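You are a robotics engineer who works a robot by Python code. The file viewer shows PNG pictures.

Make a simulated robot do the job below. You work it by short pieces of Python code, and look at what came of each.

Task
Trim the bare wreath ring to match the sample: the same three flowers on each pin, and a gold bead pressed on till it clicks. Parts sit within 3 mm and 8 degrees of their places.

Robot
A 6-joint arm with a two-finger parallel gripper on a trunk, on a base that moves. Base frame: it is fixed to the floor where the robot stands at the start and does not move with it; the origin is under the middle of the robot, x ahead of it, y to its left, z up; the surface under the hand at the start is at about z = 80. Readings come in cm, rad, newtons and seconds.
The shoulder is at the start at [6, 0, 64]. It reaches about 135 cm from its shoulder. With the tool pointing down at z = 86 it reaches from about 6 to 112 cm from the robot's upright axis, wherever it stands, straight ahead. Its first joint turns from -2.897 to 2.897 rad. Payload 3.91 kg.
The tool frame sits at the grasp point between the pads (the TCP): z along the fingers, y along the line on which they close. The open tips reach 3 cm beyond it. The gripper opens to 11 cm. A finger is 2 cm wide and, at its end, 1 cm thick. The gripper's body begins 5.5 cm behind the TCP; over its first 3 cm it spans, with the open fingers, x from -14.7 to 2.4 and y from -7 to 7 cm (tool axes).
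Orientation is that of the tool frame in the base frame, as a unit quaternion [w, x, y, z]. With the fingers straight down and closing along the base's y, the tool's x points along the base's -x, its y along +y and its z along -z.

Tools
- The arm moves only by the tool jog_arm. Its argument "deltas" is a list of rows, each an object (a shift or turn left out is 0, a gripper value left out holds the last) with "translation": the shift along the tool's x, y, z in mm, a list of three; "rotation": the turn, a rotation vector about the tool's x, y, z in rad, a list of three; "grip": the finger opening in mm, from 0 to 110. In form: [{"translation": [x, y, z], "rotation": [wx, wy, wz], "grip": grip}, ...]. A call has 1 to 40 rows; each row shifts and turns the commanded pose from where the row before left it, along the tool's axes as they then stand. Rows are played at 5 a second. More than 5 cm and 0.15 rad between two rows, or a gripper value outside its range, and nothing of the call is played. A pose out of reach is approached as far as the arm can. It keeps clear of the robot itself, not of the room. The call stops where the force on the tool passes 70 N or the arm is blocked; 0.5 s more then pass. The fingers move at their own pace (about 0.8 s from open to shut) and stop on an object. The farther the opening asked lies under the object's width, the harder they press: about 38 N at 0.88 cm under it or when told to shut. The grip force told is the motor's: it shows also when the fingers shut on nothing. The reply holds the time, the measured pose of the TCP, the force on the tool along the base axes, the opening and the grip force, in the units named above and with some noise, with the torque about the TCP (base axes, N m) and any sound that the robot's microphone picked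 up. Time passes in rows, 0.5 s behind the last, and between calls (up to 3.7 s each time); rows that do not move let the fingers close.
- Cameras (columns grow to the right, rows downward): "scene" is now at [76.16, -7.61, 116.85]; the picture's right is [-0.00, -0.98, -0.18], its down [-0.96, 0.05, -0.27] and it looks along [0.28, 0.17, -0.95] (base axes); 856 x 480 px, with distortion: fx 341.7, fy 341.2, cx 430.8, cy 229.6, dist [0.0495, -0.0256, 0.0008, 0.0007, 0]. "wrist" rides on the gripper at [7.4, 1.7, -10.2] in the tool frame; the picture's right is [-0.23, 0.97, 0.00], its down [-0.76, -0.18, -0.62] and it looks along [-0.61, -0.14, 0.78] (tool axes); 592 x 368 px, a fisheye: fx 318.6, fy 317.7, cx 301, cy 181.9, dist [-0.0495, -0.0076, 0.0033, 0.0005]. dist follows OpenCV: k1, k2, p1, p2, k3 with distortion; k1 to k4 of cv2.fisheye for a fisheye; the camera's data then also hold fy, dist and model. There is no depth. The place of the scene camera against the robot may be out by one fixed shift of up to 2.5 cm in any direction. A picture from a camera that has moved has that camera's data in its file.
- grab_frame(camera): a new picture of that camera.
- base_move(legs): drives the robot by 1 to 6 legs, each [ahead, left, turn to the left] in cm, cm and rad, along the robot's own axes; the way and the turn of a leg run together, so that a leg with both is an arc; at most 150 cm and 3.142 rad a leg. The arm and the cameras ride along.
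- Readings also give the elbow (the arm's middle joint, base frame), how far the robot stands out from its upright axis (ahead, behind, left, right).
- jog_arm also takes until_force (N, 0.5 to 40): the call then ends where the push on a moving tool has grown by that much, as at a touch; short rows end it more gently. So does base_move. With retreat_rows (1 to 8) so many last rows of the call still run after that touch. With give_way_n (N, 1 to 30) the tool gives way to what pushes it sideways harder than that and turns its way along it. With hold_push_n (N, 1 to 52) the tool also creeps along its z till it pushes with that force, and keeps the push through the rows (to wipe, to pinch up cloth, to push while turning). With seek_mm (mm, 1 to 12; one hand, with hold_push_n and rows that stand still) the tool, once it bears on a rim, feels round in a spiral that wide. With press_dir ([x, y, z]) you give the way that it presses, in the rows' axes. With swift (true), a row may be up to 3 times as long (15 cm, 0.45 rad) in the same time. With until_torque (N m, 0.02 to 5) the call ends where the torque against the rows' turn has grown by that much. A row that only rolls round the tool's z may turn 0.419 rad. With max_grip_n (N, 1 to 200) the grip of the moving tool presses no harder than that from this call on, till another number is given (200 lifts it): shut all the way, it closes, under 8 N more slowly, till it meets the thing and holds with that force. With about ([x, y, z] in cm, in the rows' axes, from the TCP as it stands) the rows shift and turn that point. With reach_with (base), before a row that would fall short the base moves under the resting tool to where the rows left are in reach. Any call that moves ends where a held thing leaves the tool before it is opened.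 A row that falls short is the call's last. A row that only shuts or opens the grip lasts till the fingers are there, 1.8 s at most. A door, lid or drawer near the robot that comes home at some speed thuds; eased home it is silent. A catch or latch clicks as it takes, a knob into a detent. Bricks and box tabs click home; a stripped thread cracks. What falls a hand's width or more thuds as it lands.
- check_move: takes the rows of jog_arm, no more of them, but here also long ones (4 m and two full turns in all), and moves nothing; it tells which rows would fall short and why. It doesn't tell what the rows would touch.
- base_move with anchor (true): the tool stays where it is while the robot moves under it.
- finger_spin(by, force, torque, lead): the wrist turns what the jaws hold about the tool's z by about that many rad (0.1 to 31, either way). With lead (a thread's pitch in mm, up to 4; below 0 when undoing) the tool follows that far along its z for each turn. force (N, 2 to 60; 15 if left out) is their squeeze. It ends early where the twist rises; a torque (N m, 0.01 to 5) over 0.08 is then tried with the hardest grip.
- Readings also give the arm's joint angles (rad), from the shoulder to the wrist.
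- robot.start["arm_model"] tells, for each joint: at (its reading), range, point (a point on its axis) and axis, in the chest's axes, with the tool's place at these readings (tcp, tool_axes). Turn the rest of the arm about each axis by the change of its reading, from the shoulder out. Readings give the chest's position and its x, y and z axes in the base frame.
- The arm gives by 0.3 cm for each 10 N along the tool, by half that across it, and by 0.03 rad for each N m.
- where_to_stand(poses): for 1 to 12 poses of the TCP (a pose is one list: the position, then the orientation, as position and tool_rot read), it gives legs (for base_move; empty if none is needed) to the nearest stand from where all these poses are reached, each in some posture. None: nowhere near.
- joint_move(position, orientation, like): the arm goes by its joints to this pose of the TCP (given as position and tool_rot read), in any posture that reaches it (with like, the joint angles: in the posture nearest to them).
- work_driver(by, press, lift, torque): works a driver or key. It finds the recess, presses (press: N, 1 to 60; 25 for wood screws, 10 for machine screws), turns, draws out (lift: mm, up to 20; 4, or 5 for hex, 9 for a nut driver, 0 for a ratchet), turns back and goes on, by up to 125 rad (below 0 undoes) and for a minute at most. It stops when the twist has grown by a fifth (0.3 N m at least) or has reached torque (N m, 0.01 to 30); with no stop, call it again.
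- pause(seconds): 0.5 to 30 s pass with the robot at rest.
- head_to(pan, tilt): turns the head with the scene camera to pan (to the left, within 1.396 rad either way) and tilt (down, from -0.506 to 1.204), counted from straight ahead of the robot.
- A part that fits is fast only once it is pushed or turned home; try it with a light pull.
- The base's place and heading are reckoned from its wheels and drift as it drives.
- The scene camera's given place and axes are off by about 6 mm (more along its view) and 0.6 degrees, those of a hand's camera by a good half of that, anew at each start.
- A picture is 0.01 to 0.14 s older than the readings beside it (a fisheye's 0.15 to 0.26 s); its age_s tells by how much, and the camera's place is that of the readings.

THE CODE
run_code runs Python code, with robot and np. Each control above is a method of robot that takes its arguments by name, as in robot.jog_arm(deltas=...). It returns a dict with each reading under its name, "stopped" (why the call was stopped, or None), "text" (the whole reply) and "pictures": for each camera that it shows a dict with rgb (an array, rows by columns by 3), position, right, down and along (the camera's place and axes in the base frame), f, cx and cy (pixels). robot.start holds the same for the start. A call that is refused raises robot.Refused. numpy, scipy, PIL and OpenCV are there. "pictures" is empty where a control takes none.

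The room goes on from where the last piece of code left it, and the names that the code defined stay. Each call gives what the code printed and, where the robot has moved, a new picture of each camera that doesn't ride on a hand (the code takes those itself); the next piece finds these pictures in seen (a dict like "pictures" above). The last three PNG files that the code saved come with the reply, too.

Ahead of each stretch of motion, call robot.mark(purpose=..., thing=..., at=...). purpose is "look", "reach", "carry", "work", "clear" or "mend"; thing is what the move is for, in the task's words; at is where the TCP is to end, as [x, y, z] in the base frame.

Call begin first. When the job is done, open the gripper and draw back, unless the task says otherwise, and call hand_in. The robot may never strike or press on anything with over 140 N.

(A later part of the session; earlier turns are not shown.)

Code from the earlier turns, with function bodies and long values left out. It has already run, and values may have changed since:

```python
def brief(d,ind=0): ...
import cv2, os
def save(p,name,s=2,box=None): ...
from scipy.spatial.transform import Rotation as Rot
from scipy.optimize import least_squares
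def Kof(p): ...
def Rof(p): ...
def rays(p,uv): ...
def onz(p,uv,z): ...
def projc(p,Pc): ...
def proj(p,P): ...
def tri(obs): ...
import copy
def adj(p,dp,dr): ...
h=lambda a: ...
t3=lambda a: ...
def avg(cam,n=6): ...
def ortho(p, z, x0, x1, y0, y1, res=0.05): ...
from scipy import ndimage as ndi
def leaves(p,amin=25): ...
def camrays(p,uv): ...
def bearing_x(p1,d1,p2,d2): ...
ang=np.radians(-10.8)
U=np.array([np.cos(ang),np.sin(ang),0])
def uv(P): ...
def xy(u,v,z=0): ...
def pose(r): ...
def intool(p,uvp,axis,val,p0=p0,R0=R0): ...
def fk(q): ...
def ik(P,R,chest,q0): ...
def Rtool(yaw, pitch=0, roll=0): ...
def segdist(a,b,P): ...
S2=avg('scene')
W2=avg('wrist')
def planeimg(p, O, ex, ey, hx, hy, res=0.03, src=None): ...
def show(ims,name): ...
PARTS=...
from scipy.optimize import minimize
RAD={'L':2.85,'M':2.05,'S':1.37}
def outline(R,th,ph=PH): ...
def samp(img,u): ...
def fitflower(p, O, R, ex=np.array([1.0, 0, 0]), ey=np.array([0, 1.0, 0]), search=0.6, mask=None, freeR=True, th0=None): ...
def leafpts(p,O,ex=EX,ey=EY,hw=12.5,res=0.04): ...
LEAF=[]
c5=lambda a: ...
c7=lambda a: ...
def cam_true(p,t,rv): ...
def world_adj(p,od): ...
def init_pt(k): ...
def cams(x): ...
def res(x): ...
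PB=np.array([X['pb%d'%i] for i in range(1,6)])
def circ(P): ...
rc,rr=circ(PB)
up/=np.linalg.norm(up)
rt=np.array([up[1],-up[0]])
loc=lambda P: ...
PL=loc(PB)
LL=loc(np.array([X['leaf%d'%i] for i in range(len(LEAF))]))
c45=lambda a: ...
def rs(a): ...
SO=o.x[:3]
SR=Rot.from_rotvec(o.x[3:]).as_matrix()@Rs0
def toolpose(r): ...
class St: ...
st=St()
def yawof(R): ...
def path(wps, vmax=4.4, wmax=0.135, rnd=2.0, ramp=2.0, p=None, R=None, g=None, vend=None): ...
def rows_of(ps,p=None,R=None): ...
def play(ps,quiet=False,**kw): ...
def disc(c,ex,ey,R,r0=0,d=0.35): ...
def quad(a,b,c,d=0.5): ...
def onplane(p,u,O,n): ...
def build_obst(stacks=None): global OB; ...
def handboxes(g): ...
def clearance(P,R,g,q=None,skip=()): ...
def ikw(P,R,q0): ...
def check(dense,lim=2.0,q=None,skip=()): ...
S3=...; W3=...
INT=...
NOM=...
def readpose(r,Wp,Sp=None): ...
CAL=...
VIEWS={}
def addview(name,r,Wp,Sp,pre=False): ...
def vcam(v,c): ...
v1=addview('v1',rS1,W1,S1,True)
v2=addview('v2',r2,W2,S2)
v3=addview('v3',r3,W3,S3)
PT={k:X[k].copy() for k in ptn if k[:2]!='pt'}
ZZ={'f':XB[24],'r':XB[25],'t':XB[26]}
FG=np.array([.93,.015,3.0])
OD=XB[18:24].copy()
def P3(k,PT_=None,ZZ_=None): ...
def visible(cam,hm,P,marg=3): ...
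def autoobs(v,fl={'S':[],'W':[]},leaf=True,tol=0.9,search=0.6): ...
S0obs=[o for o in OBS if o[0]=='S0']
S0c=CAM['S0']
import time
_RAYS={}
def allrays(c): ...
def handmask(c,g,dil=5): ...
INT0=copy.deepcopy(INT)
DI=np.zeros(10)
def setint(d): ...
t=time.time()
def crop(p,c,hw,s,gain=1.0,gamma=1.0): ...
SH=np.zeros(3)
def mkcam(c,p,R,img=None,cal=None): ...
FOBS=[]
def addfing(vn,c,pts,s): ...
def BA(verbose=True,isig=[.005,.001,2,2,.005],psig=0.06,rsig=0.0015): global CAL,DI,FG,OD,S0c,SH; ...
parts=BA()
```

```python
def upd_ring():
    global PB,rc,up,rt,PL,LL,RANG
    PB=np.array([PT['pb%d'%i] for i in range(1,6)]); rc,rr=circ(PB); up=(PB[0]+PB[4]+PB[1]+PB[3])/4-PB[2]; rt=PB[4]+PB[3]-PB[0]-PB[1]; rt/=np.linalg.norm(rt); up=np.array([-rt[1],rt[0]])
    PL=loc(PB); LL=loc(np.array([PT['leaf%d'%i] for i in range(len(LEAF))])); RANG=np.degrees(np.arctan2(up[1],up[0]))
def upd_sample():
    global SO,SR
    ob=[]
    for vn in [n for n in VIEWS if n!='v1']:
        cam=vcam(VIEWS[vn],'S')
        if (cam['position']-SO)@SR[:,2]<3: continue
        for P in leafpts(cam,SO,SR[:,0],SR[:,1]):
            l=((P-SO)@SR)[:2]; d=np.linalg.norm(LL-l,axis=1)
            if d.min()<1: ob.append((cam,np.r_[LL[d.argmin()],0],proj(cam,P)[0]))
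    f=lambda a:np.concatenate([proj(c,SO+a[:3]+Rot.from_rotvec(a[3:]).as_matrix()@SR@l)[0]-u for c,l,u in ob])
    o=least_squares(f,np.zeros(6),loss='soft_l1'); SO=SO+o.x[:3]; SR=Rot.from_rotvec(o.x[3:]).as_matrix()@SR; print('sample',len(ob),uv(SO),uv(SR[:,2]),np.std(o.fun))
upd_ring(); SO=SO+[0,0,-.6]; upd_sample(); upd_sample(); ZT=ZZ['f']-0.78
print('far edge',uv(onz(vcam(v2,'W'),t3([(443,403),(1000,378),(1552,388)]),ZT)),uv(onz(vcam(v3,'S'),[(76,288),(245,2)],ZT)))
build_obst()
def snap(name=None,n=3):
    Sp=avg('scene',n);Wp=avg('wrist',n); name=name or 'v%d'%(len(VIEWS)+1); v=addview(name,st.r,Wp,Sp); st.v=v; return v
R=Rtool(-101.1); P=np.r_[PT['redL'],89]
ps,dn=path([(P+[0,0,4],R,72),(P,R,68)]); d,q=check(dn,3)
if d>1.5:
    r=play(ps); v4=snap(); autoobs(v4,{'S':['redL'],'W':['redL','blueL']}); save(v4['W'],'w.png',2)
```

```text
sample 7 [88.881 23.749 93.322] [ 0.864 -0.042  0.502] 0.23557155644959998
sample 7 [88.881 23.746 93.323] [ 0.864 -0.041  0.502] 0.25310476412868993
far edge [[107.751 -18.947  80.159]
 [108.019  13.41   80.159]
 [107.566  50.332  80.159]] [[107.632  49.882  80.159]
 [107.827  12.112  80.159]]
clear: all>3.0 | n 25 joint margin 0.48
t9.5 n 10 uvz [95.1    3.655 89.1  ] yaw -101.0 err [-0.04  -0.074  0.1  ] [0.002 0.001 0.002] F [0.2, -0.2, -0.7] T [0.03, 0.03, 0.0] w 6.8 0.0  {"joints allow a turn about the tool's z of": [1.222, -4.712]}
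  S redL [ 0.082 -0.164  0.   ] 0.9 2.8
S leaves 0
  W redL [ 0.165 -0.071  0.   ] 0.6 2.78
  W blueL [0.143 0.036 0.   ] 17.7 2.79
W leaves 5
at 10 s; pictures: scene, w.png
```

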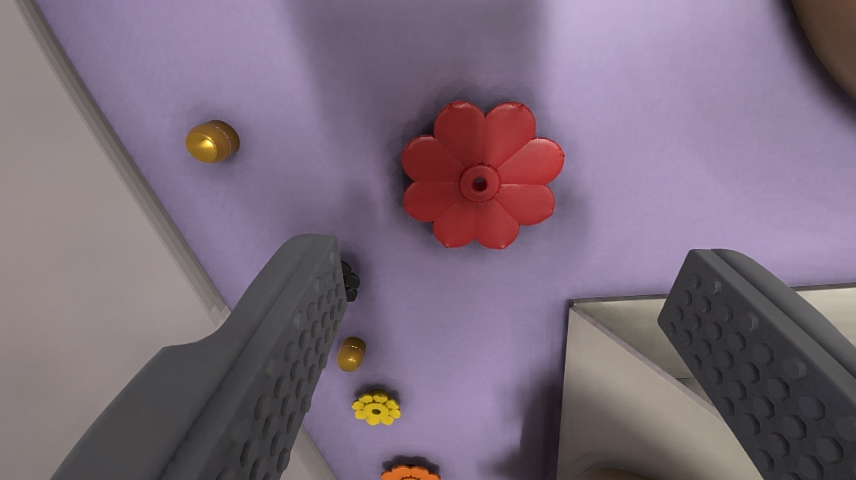

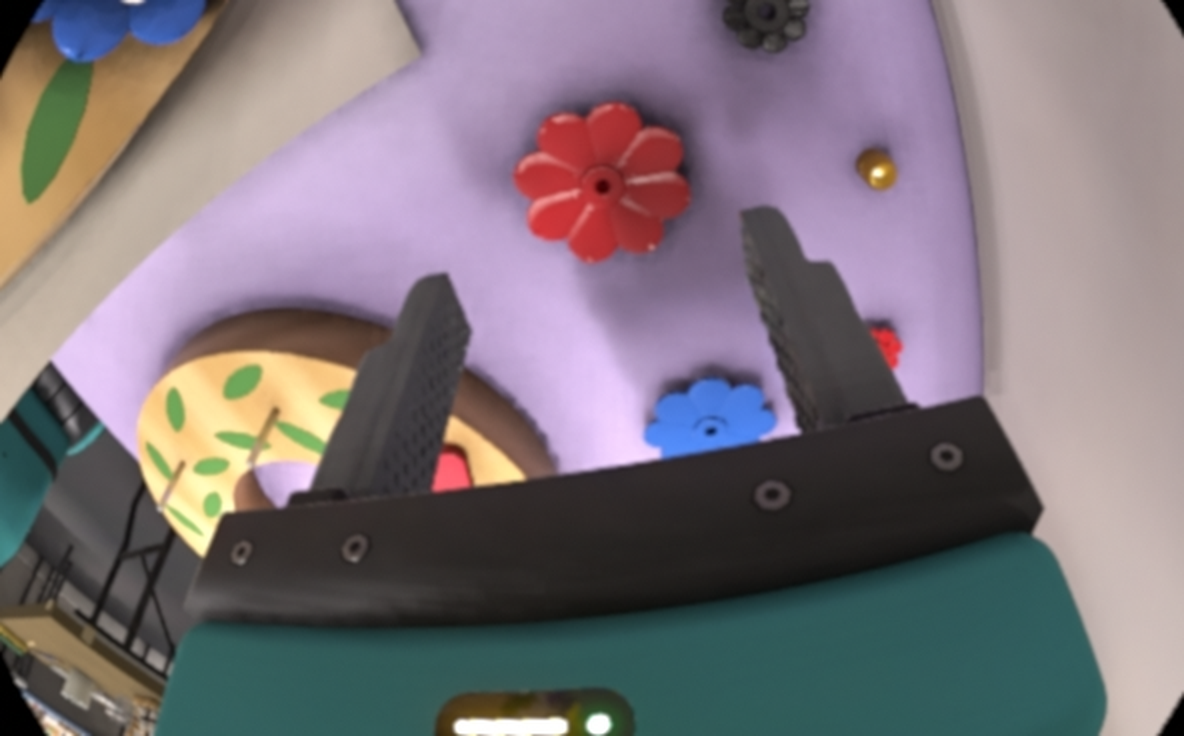

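```python
S4,W4=v4['S'],v4['W']
show(np.vstack([np.hstack([crop(S4,(330,265),54,4,1,.6),crop(S4,(685,285),54,4,1,.6),crop(S4,(480,183),54,4,1,.7),crop(S4,(213,142),36,6,1,.8)]),
 np.hstack([crop(W4,(376,120),27,8,1,.7),crop(W4,(225,152),27,8,1,.7),crop(W4,(301,93),27,8,1,.7),crop(S4,(351,354),27,8,1,.7)])]),'a.png')
```

```text
at 10 s; pictures: a.png
```

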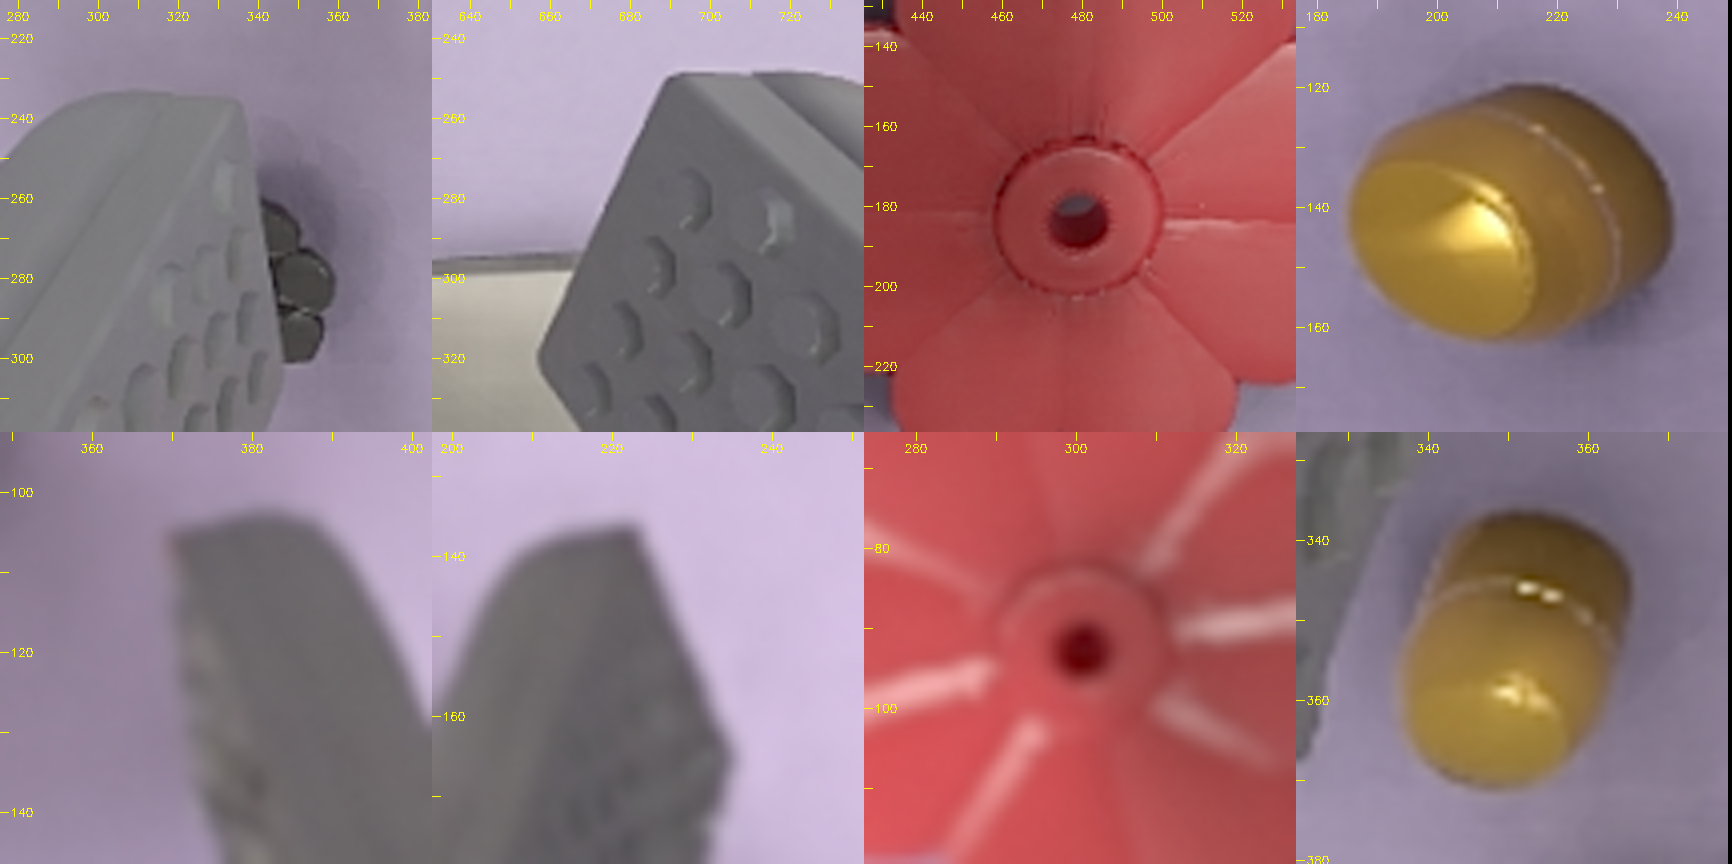

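```python
addfing('v4','S',[(335.7,235),(346.8,304),(690,248.3),(657,320)],1.5); addfing('v4','W',[(369.3,105.3),(372.5,137),(223,135.8),(235.5,165.3)],.7)
parts=BA()
print('hole',tri([(vcam(v4,'S'),(479.3,184)),(vcam(v4,'W'),(300.6,92.6))]),P3('redL'))
upd_ring(); upd_sample()
print('board corner',tri([(vcam(v4,'S'),(568,299)),(vcam(v2,'S'),h((889,157))),(vcam(v3,'S'),(429,153))]))
print('table FL',uv(tri([(vcam(v3,'S'),(76,288)),(vcam(v2,'W'),t3((1552,388))),(S0c,h((476,137)))])[0]))
print('table FR',uv(tri([(vcam(v3,'W'),h((600,445))),(vcam(v2,'W'),t3((443,403))),(S0c,h((1552,180)))])[0]))
print('table NR',uv(tri([(vcam(v1,'S'),h((1325,263))),(vcam(v1,'W'),t3((478,122))),(vcam(v2,'S'),h((1191,665))),(vcam(v3,'W'),h((112,213)))])[0]))
for k in PT:
    if k[:4]!='leaf': print(k,uv(P3(k)))
```

```text
rms {'v1S': 0.63, 'v1W': 0.66, 'v1pose': 0.45, 'v2S': 0.46, 'v2W': 1.04, 'v2pose': 0.71, 'v3S': 0.38, 'v3W': 0.68, 'v3pose': 0.58, 'v4S': 0.14, 'v4W': 0.61, 'v4pose': 0.49, 'S0': 0.51, 'fing': 1.34, 'prior': 0.6, 'reg': 0.0}
W [  7.728   1.903 -10.5  ] [0.049 0.03  0.083] S [-4.876  0.766 -1.589] [0.031 0.022 0.568] SH [0.487 0.034 1.311] 
 {'f': 80.74317095147984, 'r': 82.99647532422226, 't': 85.98772213372426} [0.95  0.106 3.008] [ 0.225 -0.052  0.039 -0.    -0.     0.003] sd z [0.093 0.089 0.087] 
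int [-0.003 -0.     0.97  -1.227 -0.003 -0.001  0.    -0.45   0.271 -0.   ] [0.002 0.001 1.032 0.879 0.002 0.002 0.001 0.536 0.538 0.001]
v1 [ 0.246 -0.046  0.101] [ 0.061 -0.903  2.635]
v2 [-0.    -0.102 -0.01 ] [-0.195  0.075 -0.357]
v3 [ 0.044  0.032 -0.033] [-0.805  0.985  0.597]
v4 [-0.045  0.039 -0.009] [ 0.319 -0.877 -0.286]
hole (array([ 94.207, -14.214,  80.776]), [array([-0.2, -0. ]), array([-0.1,  0. ])]) [ 94.205 -14.233  80.743]
sample 8 [88.918 23.827 93.247] [ 0.865 -0.041  0.5  ] 0.2879645895613271
board corner (array([92.157, -7.097, 79.931]), [array([1.6, 0.4]), array([-0.4,  1.3]), array([-1.3, -1.9])])
table FL [108.031  50.966  79.528]
table FR [107.516 -18.744  80.534]
table NR [ 62.764 -19.338  79.777]
blackS [102.116   7.254  80.743]
blueL [94.911 -8.123 80.743]
grayL [69.038 13.178 80.743]
orangeM [102.193  24.314  80.743]
pb1 [79.945  1.852 82.996]
pb2 [71.71   1.41  82.996]
pb3 [67.724 -5.814 82.996]
pb4 [ 71.743 -13.011  82.996]
pb5 [ 79.97  -13.406  82.996]
pinkL [78.546 44.979 80.743]
pinkS [101.843  35.191  80.743]
purpleM [68.334 21.379 80.743]
redL [95.204  3.671 80.743]
redS [102.396  -7.074  80.743]
tealM [68.675 41.554 80.743]
whiteL [99.337 43.915 80.743]
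whiteS [102.506 -14.523  80.743]
yellowM [67.558 32.399 80.743]
yellowS [102.421  16.315  80.743]
at 10 s; pictures: none, as the robot has not moved
```

```python
ZT=79.97; WALL=107.8; build_obst()
off=v4['p']-st.p; print(off)
P=np.r_[PT['redL'],ZT+3.2]-off*0.7
ps,dn=path([(P,None,66)],vmax=2.5); check(dn,3)
r=play(ps)
v5=snap(); save(v5['W'],'w.png',2)
cam=vcam(v5,'S'); hm=handmask('S',v5['g'])
for c in 'SW':
    cam=vcam(v5,c); hm=handmask(c,v5['g']); cc,th,R_,s=fitflower(cam,P3('redL'),2.83,search=.15,mask=lambda P,u:visible(cam,hm,P)); print(c,(cc-v5['p'])@v5['R'],th,R_)
```

```text
[-0.075 -0.092  0.142]
clear: all>3.0 | n 7 joint margin 0.63
t10.8 n 4 uvz [95.152  3.593 83.26 ] yaw -101.1 err [-0.118 -0.131  0.189] [ 0.001 -0.004  0.001] F [-0.5, 0.5, 0.3] T [0.03, -0.03, 0.02] w 6.63 0.0  {"joints allow a turn about the tool's z of": [1.222, -4.712]}
S [-0.075  0.075  2.505] 0.37167824791705856 2.84117136954939
W [0.21  0.139 2.506] 0.34286152613832466 2.758967171328809
at 11 s; pictures: scene, w.png
```

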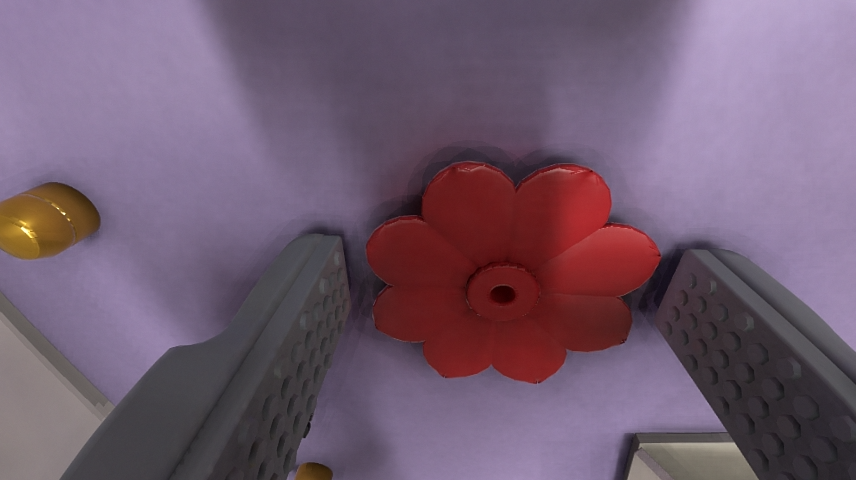

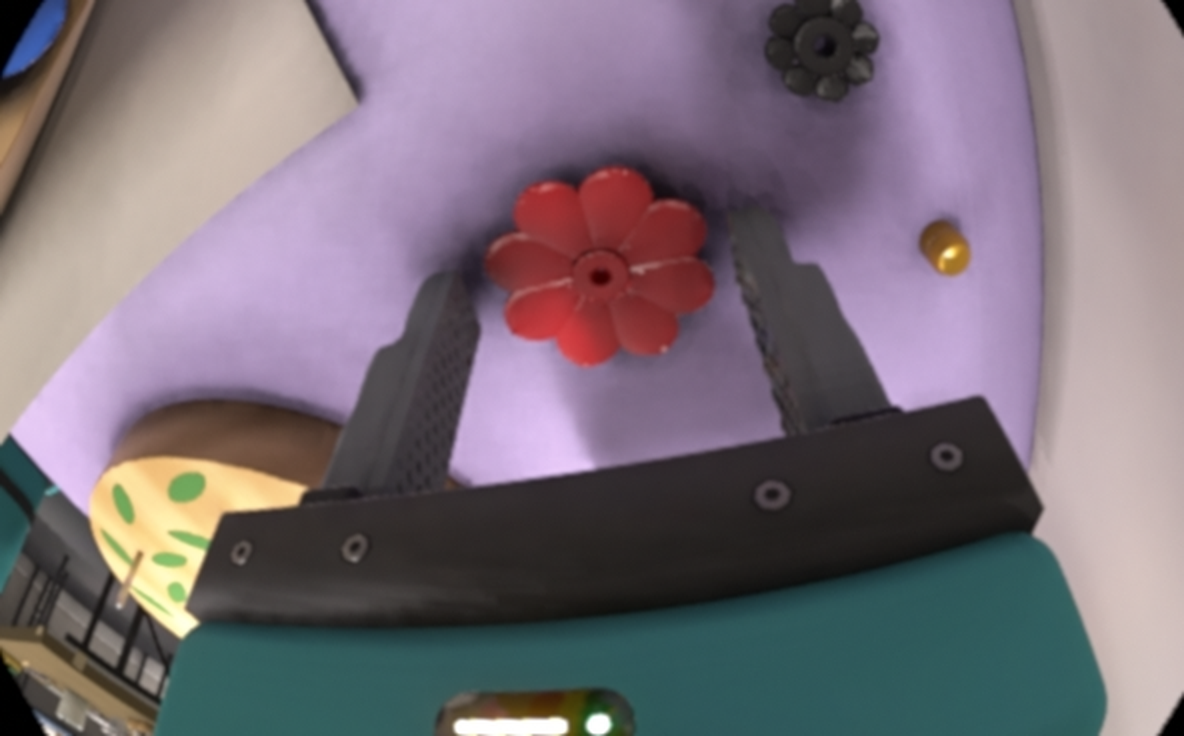

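```python
def toolcam(v,c):
    q=mkcam(c,v['p'],v['R'],v[c]); R=v['R']; q['position']=R.T@(q['position']-v['p']); q['right'],q['down'],q['along']=(R.T@Rof(q)).T; return q
def fitcircle(p,O,R,ex=np.array([1.,0,0]),ey=np.array([0,1.,0]),search=.2,sign=1):
    # dark hole on brighter hub
    img=p['f32'].sum(2); O=np.array(O,float); E=np.array([ex,ey]); a=np.radians(np.arange(0,360,10)); N=np.c_[np.cos(a),np.sin(a)]
    dl=np.linalg.norm(O-p['position'])/p['f']*(1.6 if p['model']=='fisheye' else 1.5)
    def sc(x):
        ui=proj(p,O+(x[:2]+(x[2]-dl)*N)@E);uo=proj(p,O+(x[:2]+(x[2]+dl)*N)@E)
        f=lambda u:ndi.map_coordinates(img,[u[:,1],u[:,0]],order=1,mode='nearest'); d=sign*(f(uo)-f(ui)); return (np.sign(d)*np.sqrt(np.abs(d))).mean()
    g=np.arange(-search,search+1e-6,.04); b=max(((sc(np.array([i,j,R])),i,j) for i in g for j in g)); x0=np.array([b[1],b[2],R])
    o=minimize(lambda x:-sc(x)+50*(x[2]-R)**2,x0,method='Nelder-Mead',options=dict(initial_simplex=np.vstack([x0,x0+np.eye(3)*.02]),xatol=5e-4,fatol=1e-3))
    return O+o.x[:2]@E,o.x[2],-o.fun
def inhand(v,k,guess=(0,0,2.5),search=.3,draw=True):
    ob=[];oo=[];ths=[]
    for c in 'SW':
        cam=toolcam(v,c); hm=handmask(c,v['g'])
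        hc,hr,s=fitcircle(cam,guess,.27,search=search); ob.append((cam,proj(cam,hc)[0]))
    H,e=tri(ob)
    for c in 'SW':
        cam=toolcam(v,c); hm=handmask(c,v['g'])
        cc,th,R_,s=fitflower(cam,H+[0,0,.1],RAD[k[-1]],search=0,mask=lambda P,u:visible(cam,hm,P)); oo.append((cam,proj(cam,cc)[0])); ths.append((round(th,1),round(R_,2)))
    Oc,e2=tri(oo); print(k,'hole',H,e,'outline',Oc,e2,ths)
    return H,Oc,ths
inhand(v5,'redL',(0.1,.1,2.55))
```

```text
redL hole [0.082 0.061 2.595] [array([-1.7, -0.2]), array([-0.7,  0.2])] outline [0.091 0.067 2.704] [array([-2.1, -0.2]), array([-0.9,  0.3])] [(np.float64(22.2), np.float64(2.94)), (np.float64(22.2), np.float64(2.8))]
at 11 s; pictures: none, as the robot has not moved
```

```python
def sync(v):
    st.p=v['p'].copy()
    if Rot.from_matrix(v['R']@st.R.T).magnitude()>0.005: st.R=v['R'].copy()
sync(v5)
P=st.p+st.R@np.array([0.06,0.04,0.13])
r=play([(P,st.R,66),(P,st.R,0)],max_grip_n=20)
v6=snap(); save(v6['W'],'w.png',2); H,Oc,ths=inhand(v6,'redL',(0,0,2.47))
```

```text
t12.1 n 2 uvz [95.309  3.623 83.15 ] yaw -101.1 err [ 0.106 -0.073  0.032] [ 0.001 -0.002  0.001] F [0.3, -0.5, 1.3] T [-0.01, 0.0, 0.02] w 5.3 17.0  {"joints allow a turn about the tool's z of": [1.222, -4.712]}
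redL hole [-0.05  -0.006  2.314] [array([-0.1, -0. ]), array([-0.,  0.])] outline [-0.047  0.006  2.406] [array([-0.1, -0. ]), array([-0.,  0.])] [(np.float64(22.2), np.float64(2.89)), (np.float64(22.2), np.float64(2.83))]
at 12 s; pictures: scene, w.png
```

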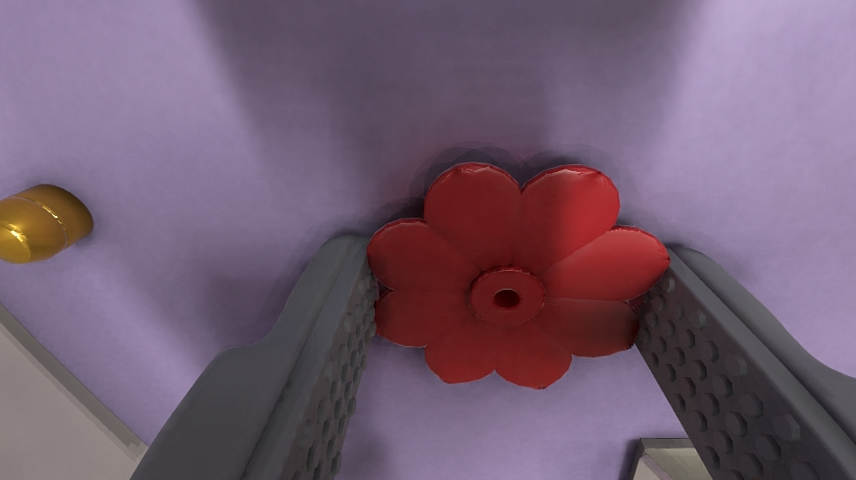

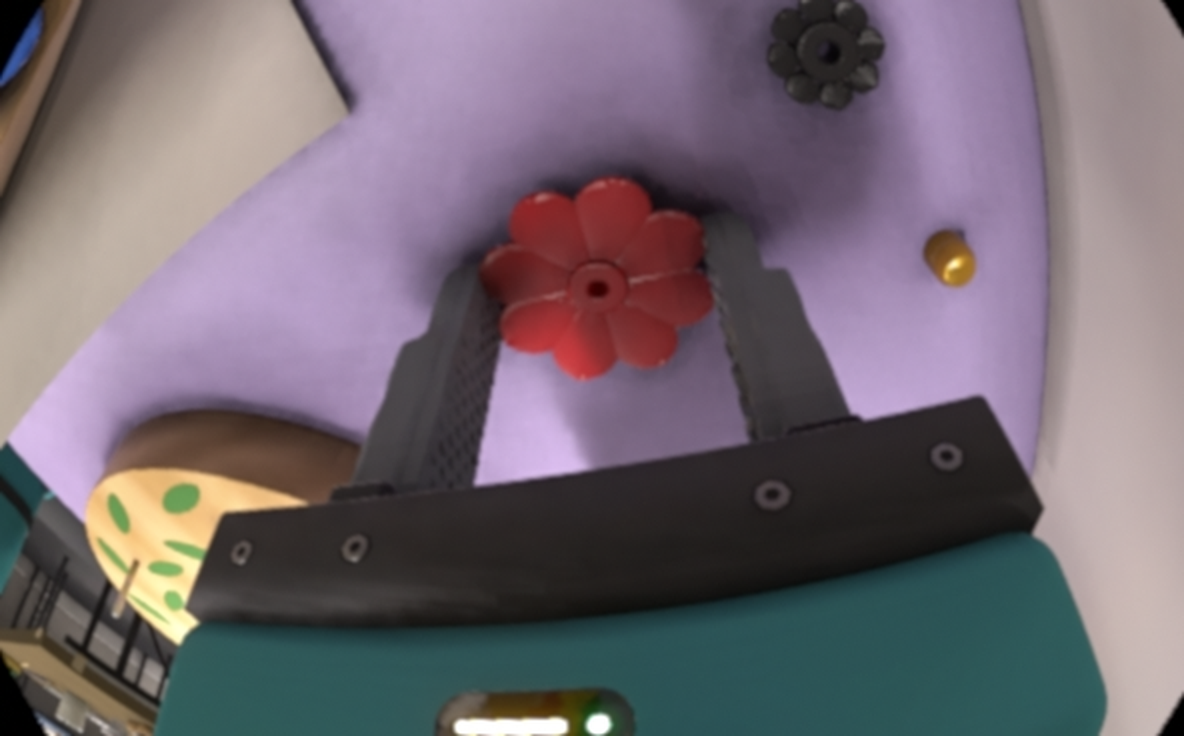

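```python
Rk=st.R.copy()
st.p=np.r_[PT['redL'],ZT+3.2]-off*0.7+Rk@np.array([0.06,0.04,0.13]); print('cmd',st.p,'meas',v6['p'],st.mp)
st.off=v6['p']-st.p; print(st.off)
del VIEWS['v5'],VIEWS['v6']
def hold(n,ps): return ps+[ps[-1]]*n
def yaw_for(k,th_tool,near):
    # tool yaw (table frame) that puts petals like the sample; th_tool is the petal angle seen in the tool frame
    tgt=RANG-np.degrees(ang)+(22.5 if k[-1]=='M' else 0)
    y=tgt+th_tool; return y+45*np.round((near-y)/45)
y=yaw_for('redL',22.2,-105); R=Rtool(y); print(y,RANG)
Pt=np.r_[PT['pb3'],92.1]-R@np.array([H[0],H[1],0])
robot.mark(purpose='carry',thing='large red flower to the bottom pin',at=[float(Pt[0]),float(Pt[1]),86.2])
ps,dn=path([(st.p+[0,0,9.5]-2*U,None,None),(Pt-st.off,R,None)],rnd=2); d,q=check(dn and [(a,b,53) for a,b,c in dn],3)
if d>1.2:
    r=play(hold(2,ps)); v5=snap('v5'); save(v5['W'],'w.png',2); H,Oc,ths=inhand(v5,'redL',H,search=.1); autoobs(v5)
```

```text
cmd [ 94.317 -14.128  82.941] meas [ 94.274 -14.24   83.113] [ 94.3  -14.3   83.15]
[-0.043 -0.112  0.172]
-112.6886587078578 -10.688658707857803
clear: all>3.0 | n 39 joint margin 0.36
t14.7 n 12 uvz [67.686 -5.749 92.05 ] yaw -112.6 err [-0.101 -0.079  0.122] [-0.004 -0.005  0.002] F [0.1, -0.8, -0.7] T [0.0, 0.0, 0.02] w 5.3 17.6  {'mean force': [-0.8, -0.53, -0.05], "joints allow a turn about the tool's z of": [1.396, -4.538]}
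redL hole [-0.06  -0.004  2.311] [array([-0.1, -0. ]), array([-0.,  0.])] outline [-0.044 -0.002  2.423] [array([0.1, 0. ]), array([ 0.1, -0. ])] [(np.float64(22.8), np.float64(2.88)), (np.float64(22.5), np.float64(2.83))]
S leaves 7
W leaves 6
at 15 s; pictures: scene, w.png
```

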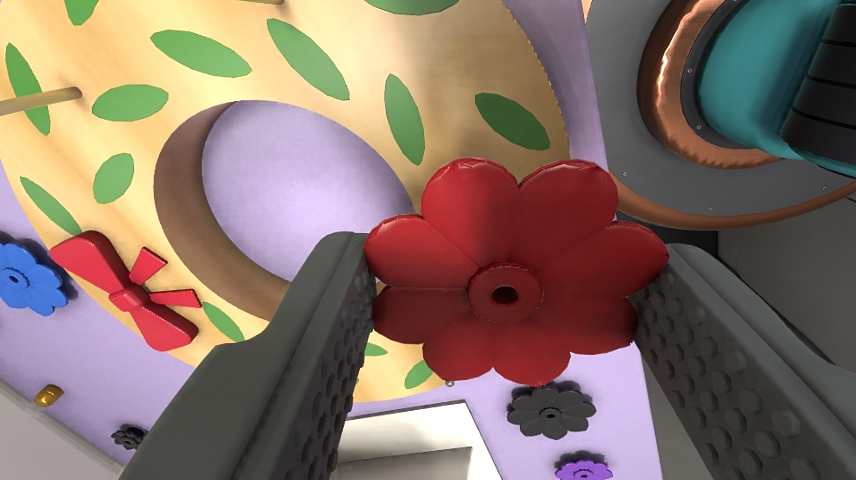

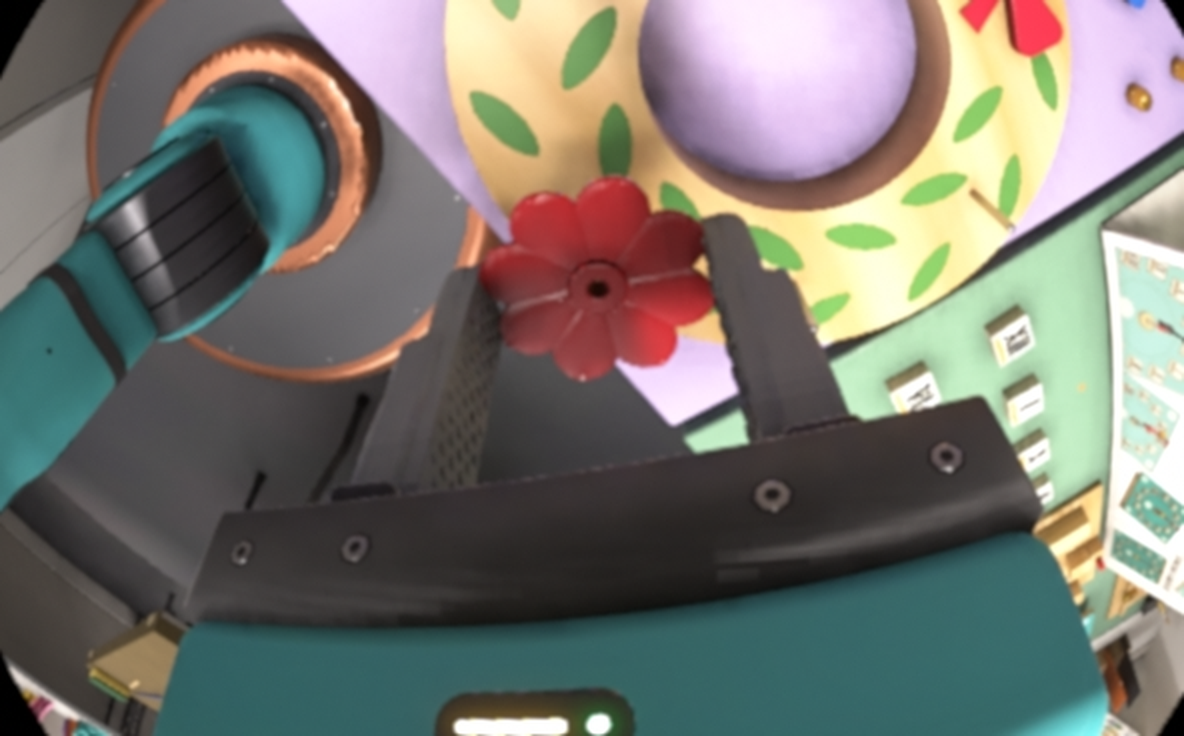

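```python
parts=BA(); upd_ring()
def pinview(cam,i,z0=-0.3,z1=3.6,hw=0.6,res=0.01):
    B=P3('pb%d'%i); d=B-cam['position']; n=np.array([-d[1],d[0],0]); n/=np.linalg.norm(n)
    im,XX,YY=planeimg(cam,B+[0,0,(z0+z1)/2],n,np.array([0,0,1.]),hw,(z1-z0)/2,res); return im,n
ims=[];lab=[]
for vn,c,i in [('v1','S',3),('v2','S',3),('v1','W',3),('v3','W',3),('v3','S',3),('v3','S',2),('v3','S',1),('v2','S',1),('v2','S',5),('v5','S',5),('v5','W',5),('v4','W',1),('v4','W',2),('v1','S',4)]:
    im,n=pinview(vcam(VIEWS[vn],c),i); im=np.clip(im,0,255).astype(np.uint8).copy()
    for xx in (42,78): im[::6,xx]=(255,0,0)
    for zz in (0,3): im[int((3.6-zz)/.01),::4]=(0,0,255)
    cv2.putText(im,vn+c+str(i),(2,14),0,.5,(0,0,0),1); ims.append(im)
show(ims,'a.png')
print(PL,np.hypot(*PL.T),np.degrees(np.arctan2(PL[:,1],PL[:,0])))
```

```text
rms {'v1S': 0.69, 'v1W': 0.67, 'v1pose': 0.61, 'v2S': 0.58, 'v2W': 1.22, 'v2pose': 1.11, 'v3S': 0.63, 'v3W': 0.79, 'v3pose': 0.39, 'v4S': 1.21, 'v4W': 1.78, 'v4pose': 0.8, 'v5S': 0.93, 'v5W': 1.21, 'v5pose': 1.37, 'S0': 0.63, 'fing': 1.57, 'prior': 1.23, 'reg': 0.0}
W [  8.019   1.984 -10.932] [0.043 0.03  0.073] S [-5.123  0.742 -2.245] [0.026 0.02  0.648] SH [0.465 0.116 0.832] 
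 {'f': 80.71779017584262, 'r': 83.02073420651581, 't': 86.02974897331161} [0.978 0.254 3.015] [ 0.056 -0.071  0.051 -0.    -0.     0.002] sd z [0.078 0.073 0.075] 
int [ 0.003  0.001 -0.221 -0.749 -0.004  0.003  0.001 -1.02  -0.775 -0.   ] [0.002 0.001 0.982 0.829 0.002 0.002 0.001 0.415 0.47  0.001]
v1 [ 0.068 -0.063  0.137] [-0.714 -1.198  1.88 ]
v2 [-0.053 -0.133  0.061] [-0.608 -0.984 -0.206]
v3 [-0.002  0.003 -0.026] [-0.847  0.937  0.179]
v4 [-0.023  0.008 -0.015] [ 0.664 -2.688 -0.653]
v5 [ 0.119  0.088 -0.115] [ 0.336 -0.93   1.549]
[[-7.66   3.752]
 [-7.239 -4.523]
 [ 0.002 -8.528]
 [ 7.242 -4.514]
 [ 7.667  3.744]] [8.53  8.535 8.528 8.533 8.532] [ 153.901 -148.003  -89.986  -31.936   26.026]
at 15 s; pictures: a.png
```

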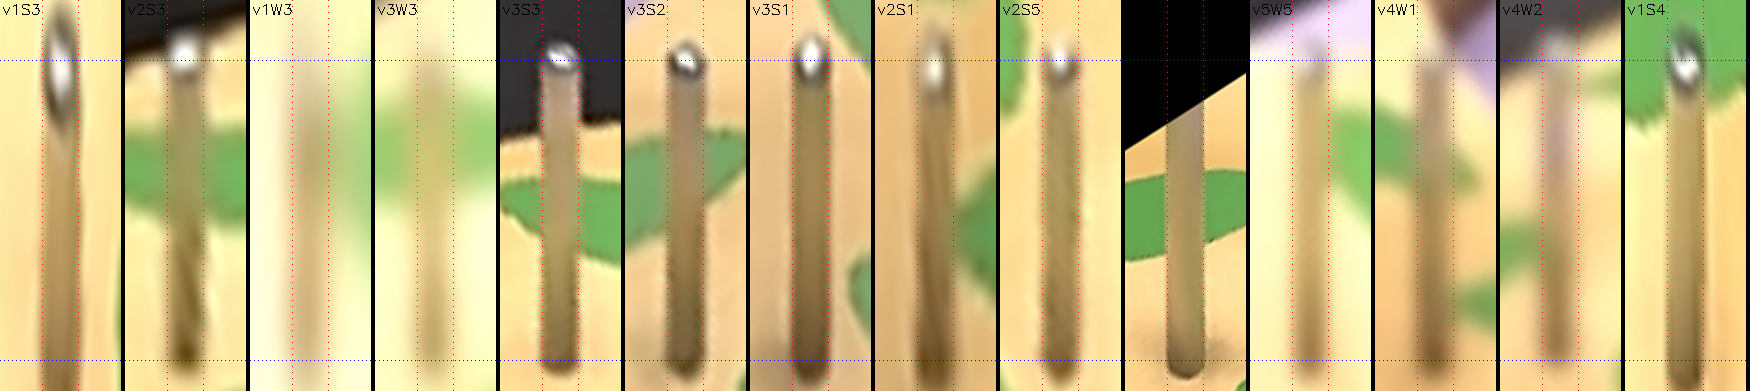

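```python
for n in ('v3','v4'):
    v=VIEWS[n]; w=dict(v); w['S']=None; w['obs']=[o for o in v['obs'] if o[0]=='W']; w['sig']=3; v['obs']=[o for o in v['obs'] if o[0]=='S']; v['sig']=2; VIEWS[n+'w']=w
import inspect
def BA(verbose=True,isig=[.002,.0005,1,1,.002],psig=0.06,rsig=0.0015):
    global CAL,S0c,FG,OD,DI,SH
    vs=list(VIEWS.values()); ks=sorted(PT); nv=len(vs); C0_=dict(CAL); S00=dict(S0c); base=[(v['p'].copy(),v['R'].copy()) for v in vs]; N=43; vi={n:i for i,n in enumerate(VIEWS)}
    pre=[{c:([o[1] for o in v['obs'] if o[0]==c],np.array([o[2] for o in v['obs'] if o[0]==c]),np.array([o[3] for o in v['obs'] if o[0]==c])) for c in 'SW'} for v in vs]
    allk=sorted({o[1] for v in vs for o in v['obs']}|{o[1] for o in S0obs}); ki={k:i for i,k in enumerate(allk)}
    ixy=np.array([ks.index('pb'+k[2] if k[:2]=='pt' else k) for k in allk]); iz=np.array([2 if k[:2]=='pt' else 0 if k in PARTS else 1 for k in allk])
    for d in pre:
        for c in 'SW': d[c]=(np.array([ki[k] for k in d[c][0]],int),)+d[c][1:]
    s0i=np.array([ki[o[1]] for o in S0obs]); s0u=np.array([o[2] for o in S0obs]); s0s=np.array([o[3] for o in S0obs])
    def unpack(x):
        setint(x[30:40])
        cal={c:(C0_[c][0]+x[6*i:6*i+3],Rot.from_rotvec(x[6*i+3:6*i+6]).as_matrix()@C0_[c][1]) for i,c in enumerate('WS')}
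        s0=dict(adj(S00,x[12:15],x[15:18]),**INT['S']); zz=dict(zip('frt',x[18:21])); fg=x[21:24]; od=x[24:30]
        Rr=Rot.from_rotvec(x[N:N+6*nv].reshape(-1,6)[:,3:]).as_matrix()
        poses=[(b[0]+x[N+6*i:N+3+6*i],Rr[i]@b[1]) for i,b in enumerate(base)]
        pt=dict(zip(ks,x[N+6*nv:].reshape(-1,2))); return cal,s0,zz,fg,od,poses,pt
    def res(x,parts=False):
        cal,s0,zz,fg,od,poses,pt=unpack(x); out=[]; lab=[]; sh={'S':x[40:43],'W':np.zeros(3)}
        XX=np.c_[x[N+6*nv:].reshape(-1,2)[ixy],x[18:21][iz]]
        for name,v,(p,R),d in zip(VIEWS,vs,poses,pre):
            for c in 'SW':
                ii,uu,ss=d[c]
                if len(ii): out.append(((projc(INT[c],((XX[ii]-p-sh[c])@R-cal[c][0])@cal[c][1])-uu)/ss[:,None]).ravel()); lab.append(name+c)
            p0,R0=v['p0'],v['R0']
            if v['pre']: Ro=Rot.from_rotvec(od[3:]).as_matrix(); p0=np.array([60,0,100.])+Ro@(p0-[60,0,100.])+od[:3]; R0=Ro@R0
            M=R@R0.T; out.append(np.r_[(p-p0)/psig,np.array([M[2,1]-M[1,2],M[0,2]-M[2,0],M[1,0]-M[0,1]])/2/rsig]/v.get('sig',1)); lab.append(name+'pose')
        out.append(((proj(s0,XX[s0i])-s0u)/s0s[:,None]).ravel()); lab.append('S0')
        out.append(np.concatenate([(projc(INT[c],(np.array([sx*fg[0],sy*(VIEWS[vn]['g']/2+fg[1]),fg[2]])-cal[c][0]-sh[c]@poses[vi[vn]][1])@cal[c][1])[0]-u)/s for vn,c,sx,sy,u,s in FOBS])); lab.append('fing')
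        out.append(np.r_[(cal['W'][0]-NOM['W'][0])/0.3,Rot.from_matrix(cal['W'][1]@NOM['W'][1].T).as_rotvec()/0.008,od/[1,1,.05,.001,.001,.01],(fg-[.95,0,3])/[.1,.05,.05],x[30:40]/np.r_[isig,isig],x[40:43]/1.5,(cal['S'][0]-NOM['S'][0])/0.6]); lab.append('prior')
        out.append((x[N+6*nv:]-x0[N+6*nv:])*1e-2); lab.append('reg')
        return dict(zip(lab,out)) if parts else np.concatenate(out)
    x0=np.r_[np.zeros(18),[ZZ[k] for k in 'frt'],FG,OD,DI,SH,np.zeros(6*nv),np.array([PT[k] for k in ks]).ravel()]
    x=x0.copy(); r=res(x)
    for it in range(4):
        J=np.array([(res(x+1e-5*e)-r)/1e-5 for e in np.eye(len(x))]).T
        dx=np.zeros(len(x))
        for _ in range(8):
            w=1/np.sqrt(1+(r+J@dx)**2/2) if (it or _) else np.ones(len(r)); H=J.T@(J*w[:,None]); dx=-np.linalg.solve(H,J.T@(w*r))
        x=x+dx; r=res(x)
        if np.abs(J@dx).max()<0.3: break
    parts=res(x,True); CAL,S0c,zz,FG,OD,poses,pt=unpack(x); ZZ.update({k:float(a) for k,a in zz.items()}); PT.update(pt); DI=x[30:40].copy(); SH=x[40:43].copy(); _RAYS.clear()
    for v,(p,R) in zip(vs,poses): v['p'],v['R']=p,R
    if verbose:
        print('rms',{k:round(float(np.sqrt(np.mean(e**2))),2) for k,e in parts.items()})
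        sd=np.sqrt(np.diag(np.linalg.inv(H))); print('W',CAL['W'][0],sd[:3],'S',CAL['S'][0],sd[6:9],'SH',SH,'\n',{k:round(a,3) for k,a in ZZ.items()},FG,'sd z',sd[18:21],'\nint',DI)
        for n,v in VIEWS.items(): print(n,v['p']-v['p0'],Rot.from_matrix(v['R']@v['R0'].T).as_rotvec()*1000)
    upd_ring(); return parts
parts=BA(); print(parts['fing'].reshape(-1,2).T); print(np.hypot(*PL.T))
for c in 'SW': print([(o[1],e.round(1)) for o,e in zip([o for o in v5['obs'] if o[0]==c],parts['v5'+c].reshape(-1,2))])
H,Oc,ths=inhand(v5,'redL',H,search=.1)
print('pin in tool',(P3('pt3')-v5['p'])@v5['R'])
```

```text
rms {'v1S': 0.63, 'v1W': 0.73, 'v1pose': 0.81, 'v2S': 0.55, 'v2W': 0.95, 'v2pose': 1.02, 'v3S': 0.46, 'v3pose': 0.59, 'v4S': 0.04, 'v4pose': 0.28, 'v5S': 0.86, 'v5W': 1.05, 'v5pose': 1.21, 'v3wW': 0.68, 'v3wpose': 0.58, 'v4wW': 0.56, 'v4wpose': 0.79, 'S0': 0.55, 'fing': 1.62, 'prior': 1.3, 'reg': 0.0}
W [  8.019   2.023 -10.921] [0.043 0.031 0.073] S [-5.118  0.755 -1.942] [0.026 0.023 0.604] SH [0.452 0.097 1.125] 
 {'f': 80.769, 'r': 83.04, 't': 86.049} [0.981 0.267 3.014] sd z [0.09  0.083 0.083] 
int [ 0.001  0.    -0.013 -0.536 -0.004  0.001  0.    -1.05  -0.371 -0.   ]
v1 [ 0.1   -0.066  0.184] [-0.006  0.607  2.002]
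v2 [-0.057 -0.12   0.023] [-0.497 -1.068 -1.098]
v3 [-0.003  0.098 -0.026] [-3.459  0.274  0.476]
v4 [0.019 0.043 0.019] [ 0.096 -1.626  0.182]
v5 [ 0.082  0.092 -0.081] [ 0.262 -0.296  2.44 ]
v3w [ 0.034 -0.162 -0.128] [ 1.901  3.053 -0.007]
v4w [-0.239 -0.089 -0.201] [ 1.574 -2.265 -1.211]
[[ 0.986  1.082  0.766  0.355 -1.559 -1.345 -0.728 -0.74  -0.524 -1.036 -1.85  -1.542  0.671  0.301 -2.207 -1.896 -5.126 -4.714 -1.426 -1.618 -4.657 -2.691
   1.419  1.41 ]
 [ 0.142 -0.432  0.211  0.018 -0.217 -0.234 -0.834 -1.084 -0.6   -0.286  0.947  0.739  0.996  1.159  0.104 -0.123  0.323  0.134  0.582  0.181  0.514  2.771
  -0.699 -0.396]]
[8.545 8.54  8.541 8.546 8.539]
[('leaf1', array([1., 1.])), ('leaf3', array([ 0.3, -0.5])), ('leaf7', array([-0.7, -0.1])), ('leaf11', array([-0.9, -0.5])), ('leaf14', array([2.4, 0.2])), ('leaf16', array([0.6, 0.2])), ('leaf20', array([ 0.3, -0.4]))]
[('leaf3', array([ 0.9, -0.3])), ('leaf7', array([ 0.2, -0.3])), ('leaf9', array([-0.1, -1.2])), ('leaf11', array([ 0.2, -0.8])), ('leaf12', array([ 2.1, -0.9])), ('leaf19', array([2.2, 0.1]))]
redL hole [-0.065 -0.034  2.293] [array([-4.2, -0.5]), array([-1.6,  0.5])] outline [-0.067 -0.034  2.439] [array([-4.3, -0.5]), array([-1.6,  0.6])] [(np.float64(22.2), np.float64(2.98)), (np.float64(22.4), np.float64(2.91))]
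pin in tool [-0.281 -0.159  5.895]
at 15 s; pictures: none, as the robot has not moved
```

```python
S5,W5=v5['S'],v5['W']
show(np.vstack([np.hstack([crop(S5,(365,280),54,4,1,.5),crop(S5,(660,280),54,4,1,.5),crop(S5,(505,294),36,6,1,.6),crop(S5,(450,380),18,12,1,.8)]),
 np.hstack([crop(W5,(358,125),27,8,1,.6),crop(W5,(240,150),27,8,1,.6),crop(W5,(298,144),27,8,1,.7),crop(W5,(496,105),27,8,1,1)])]),'a.png')
```

```text
at 15 s; pictures: a.png
```

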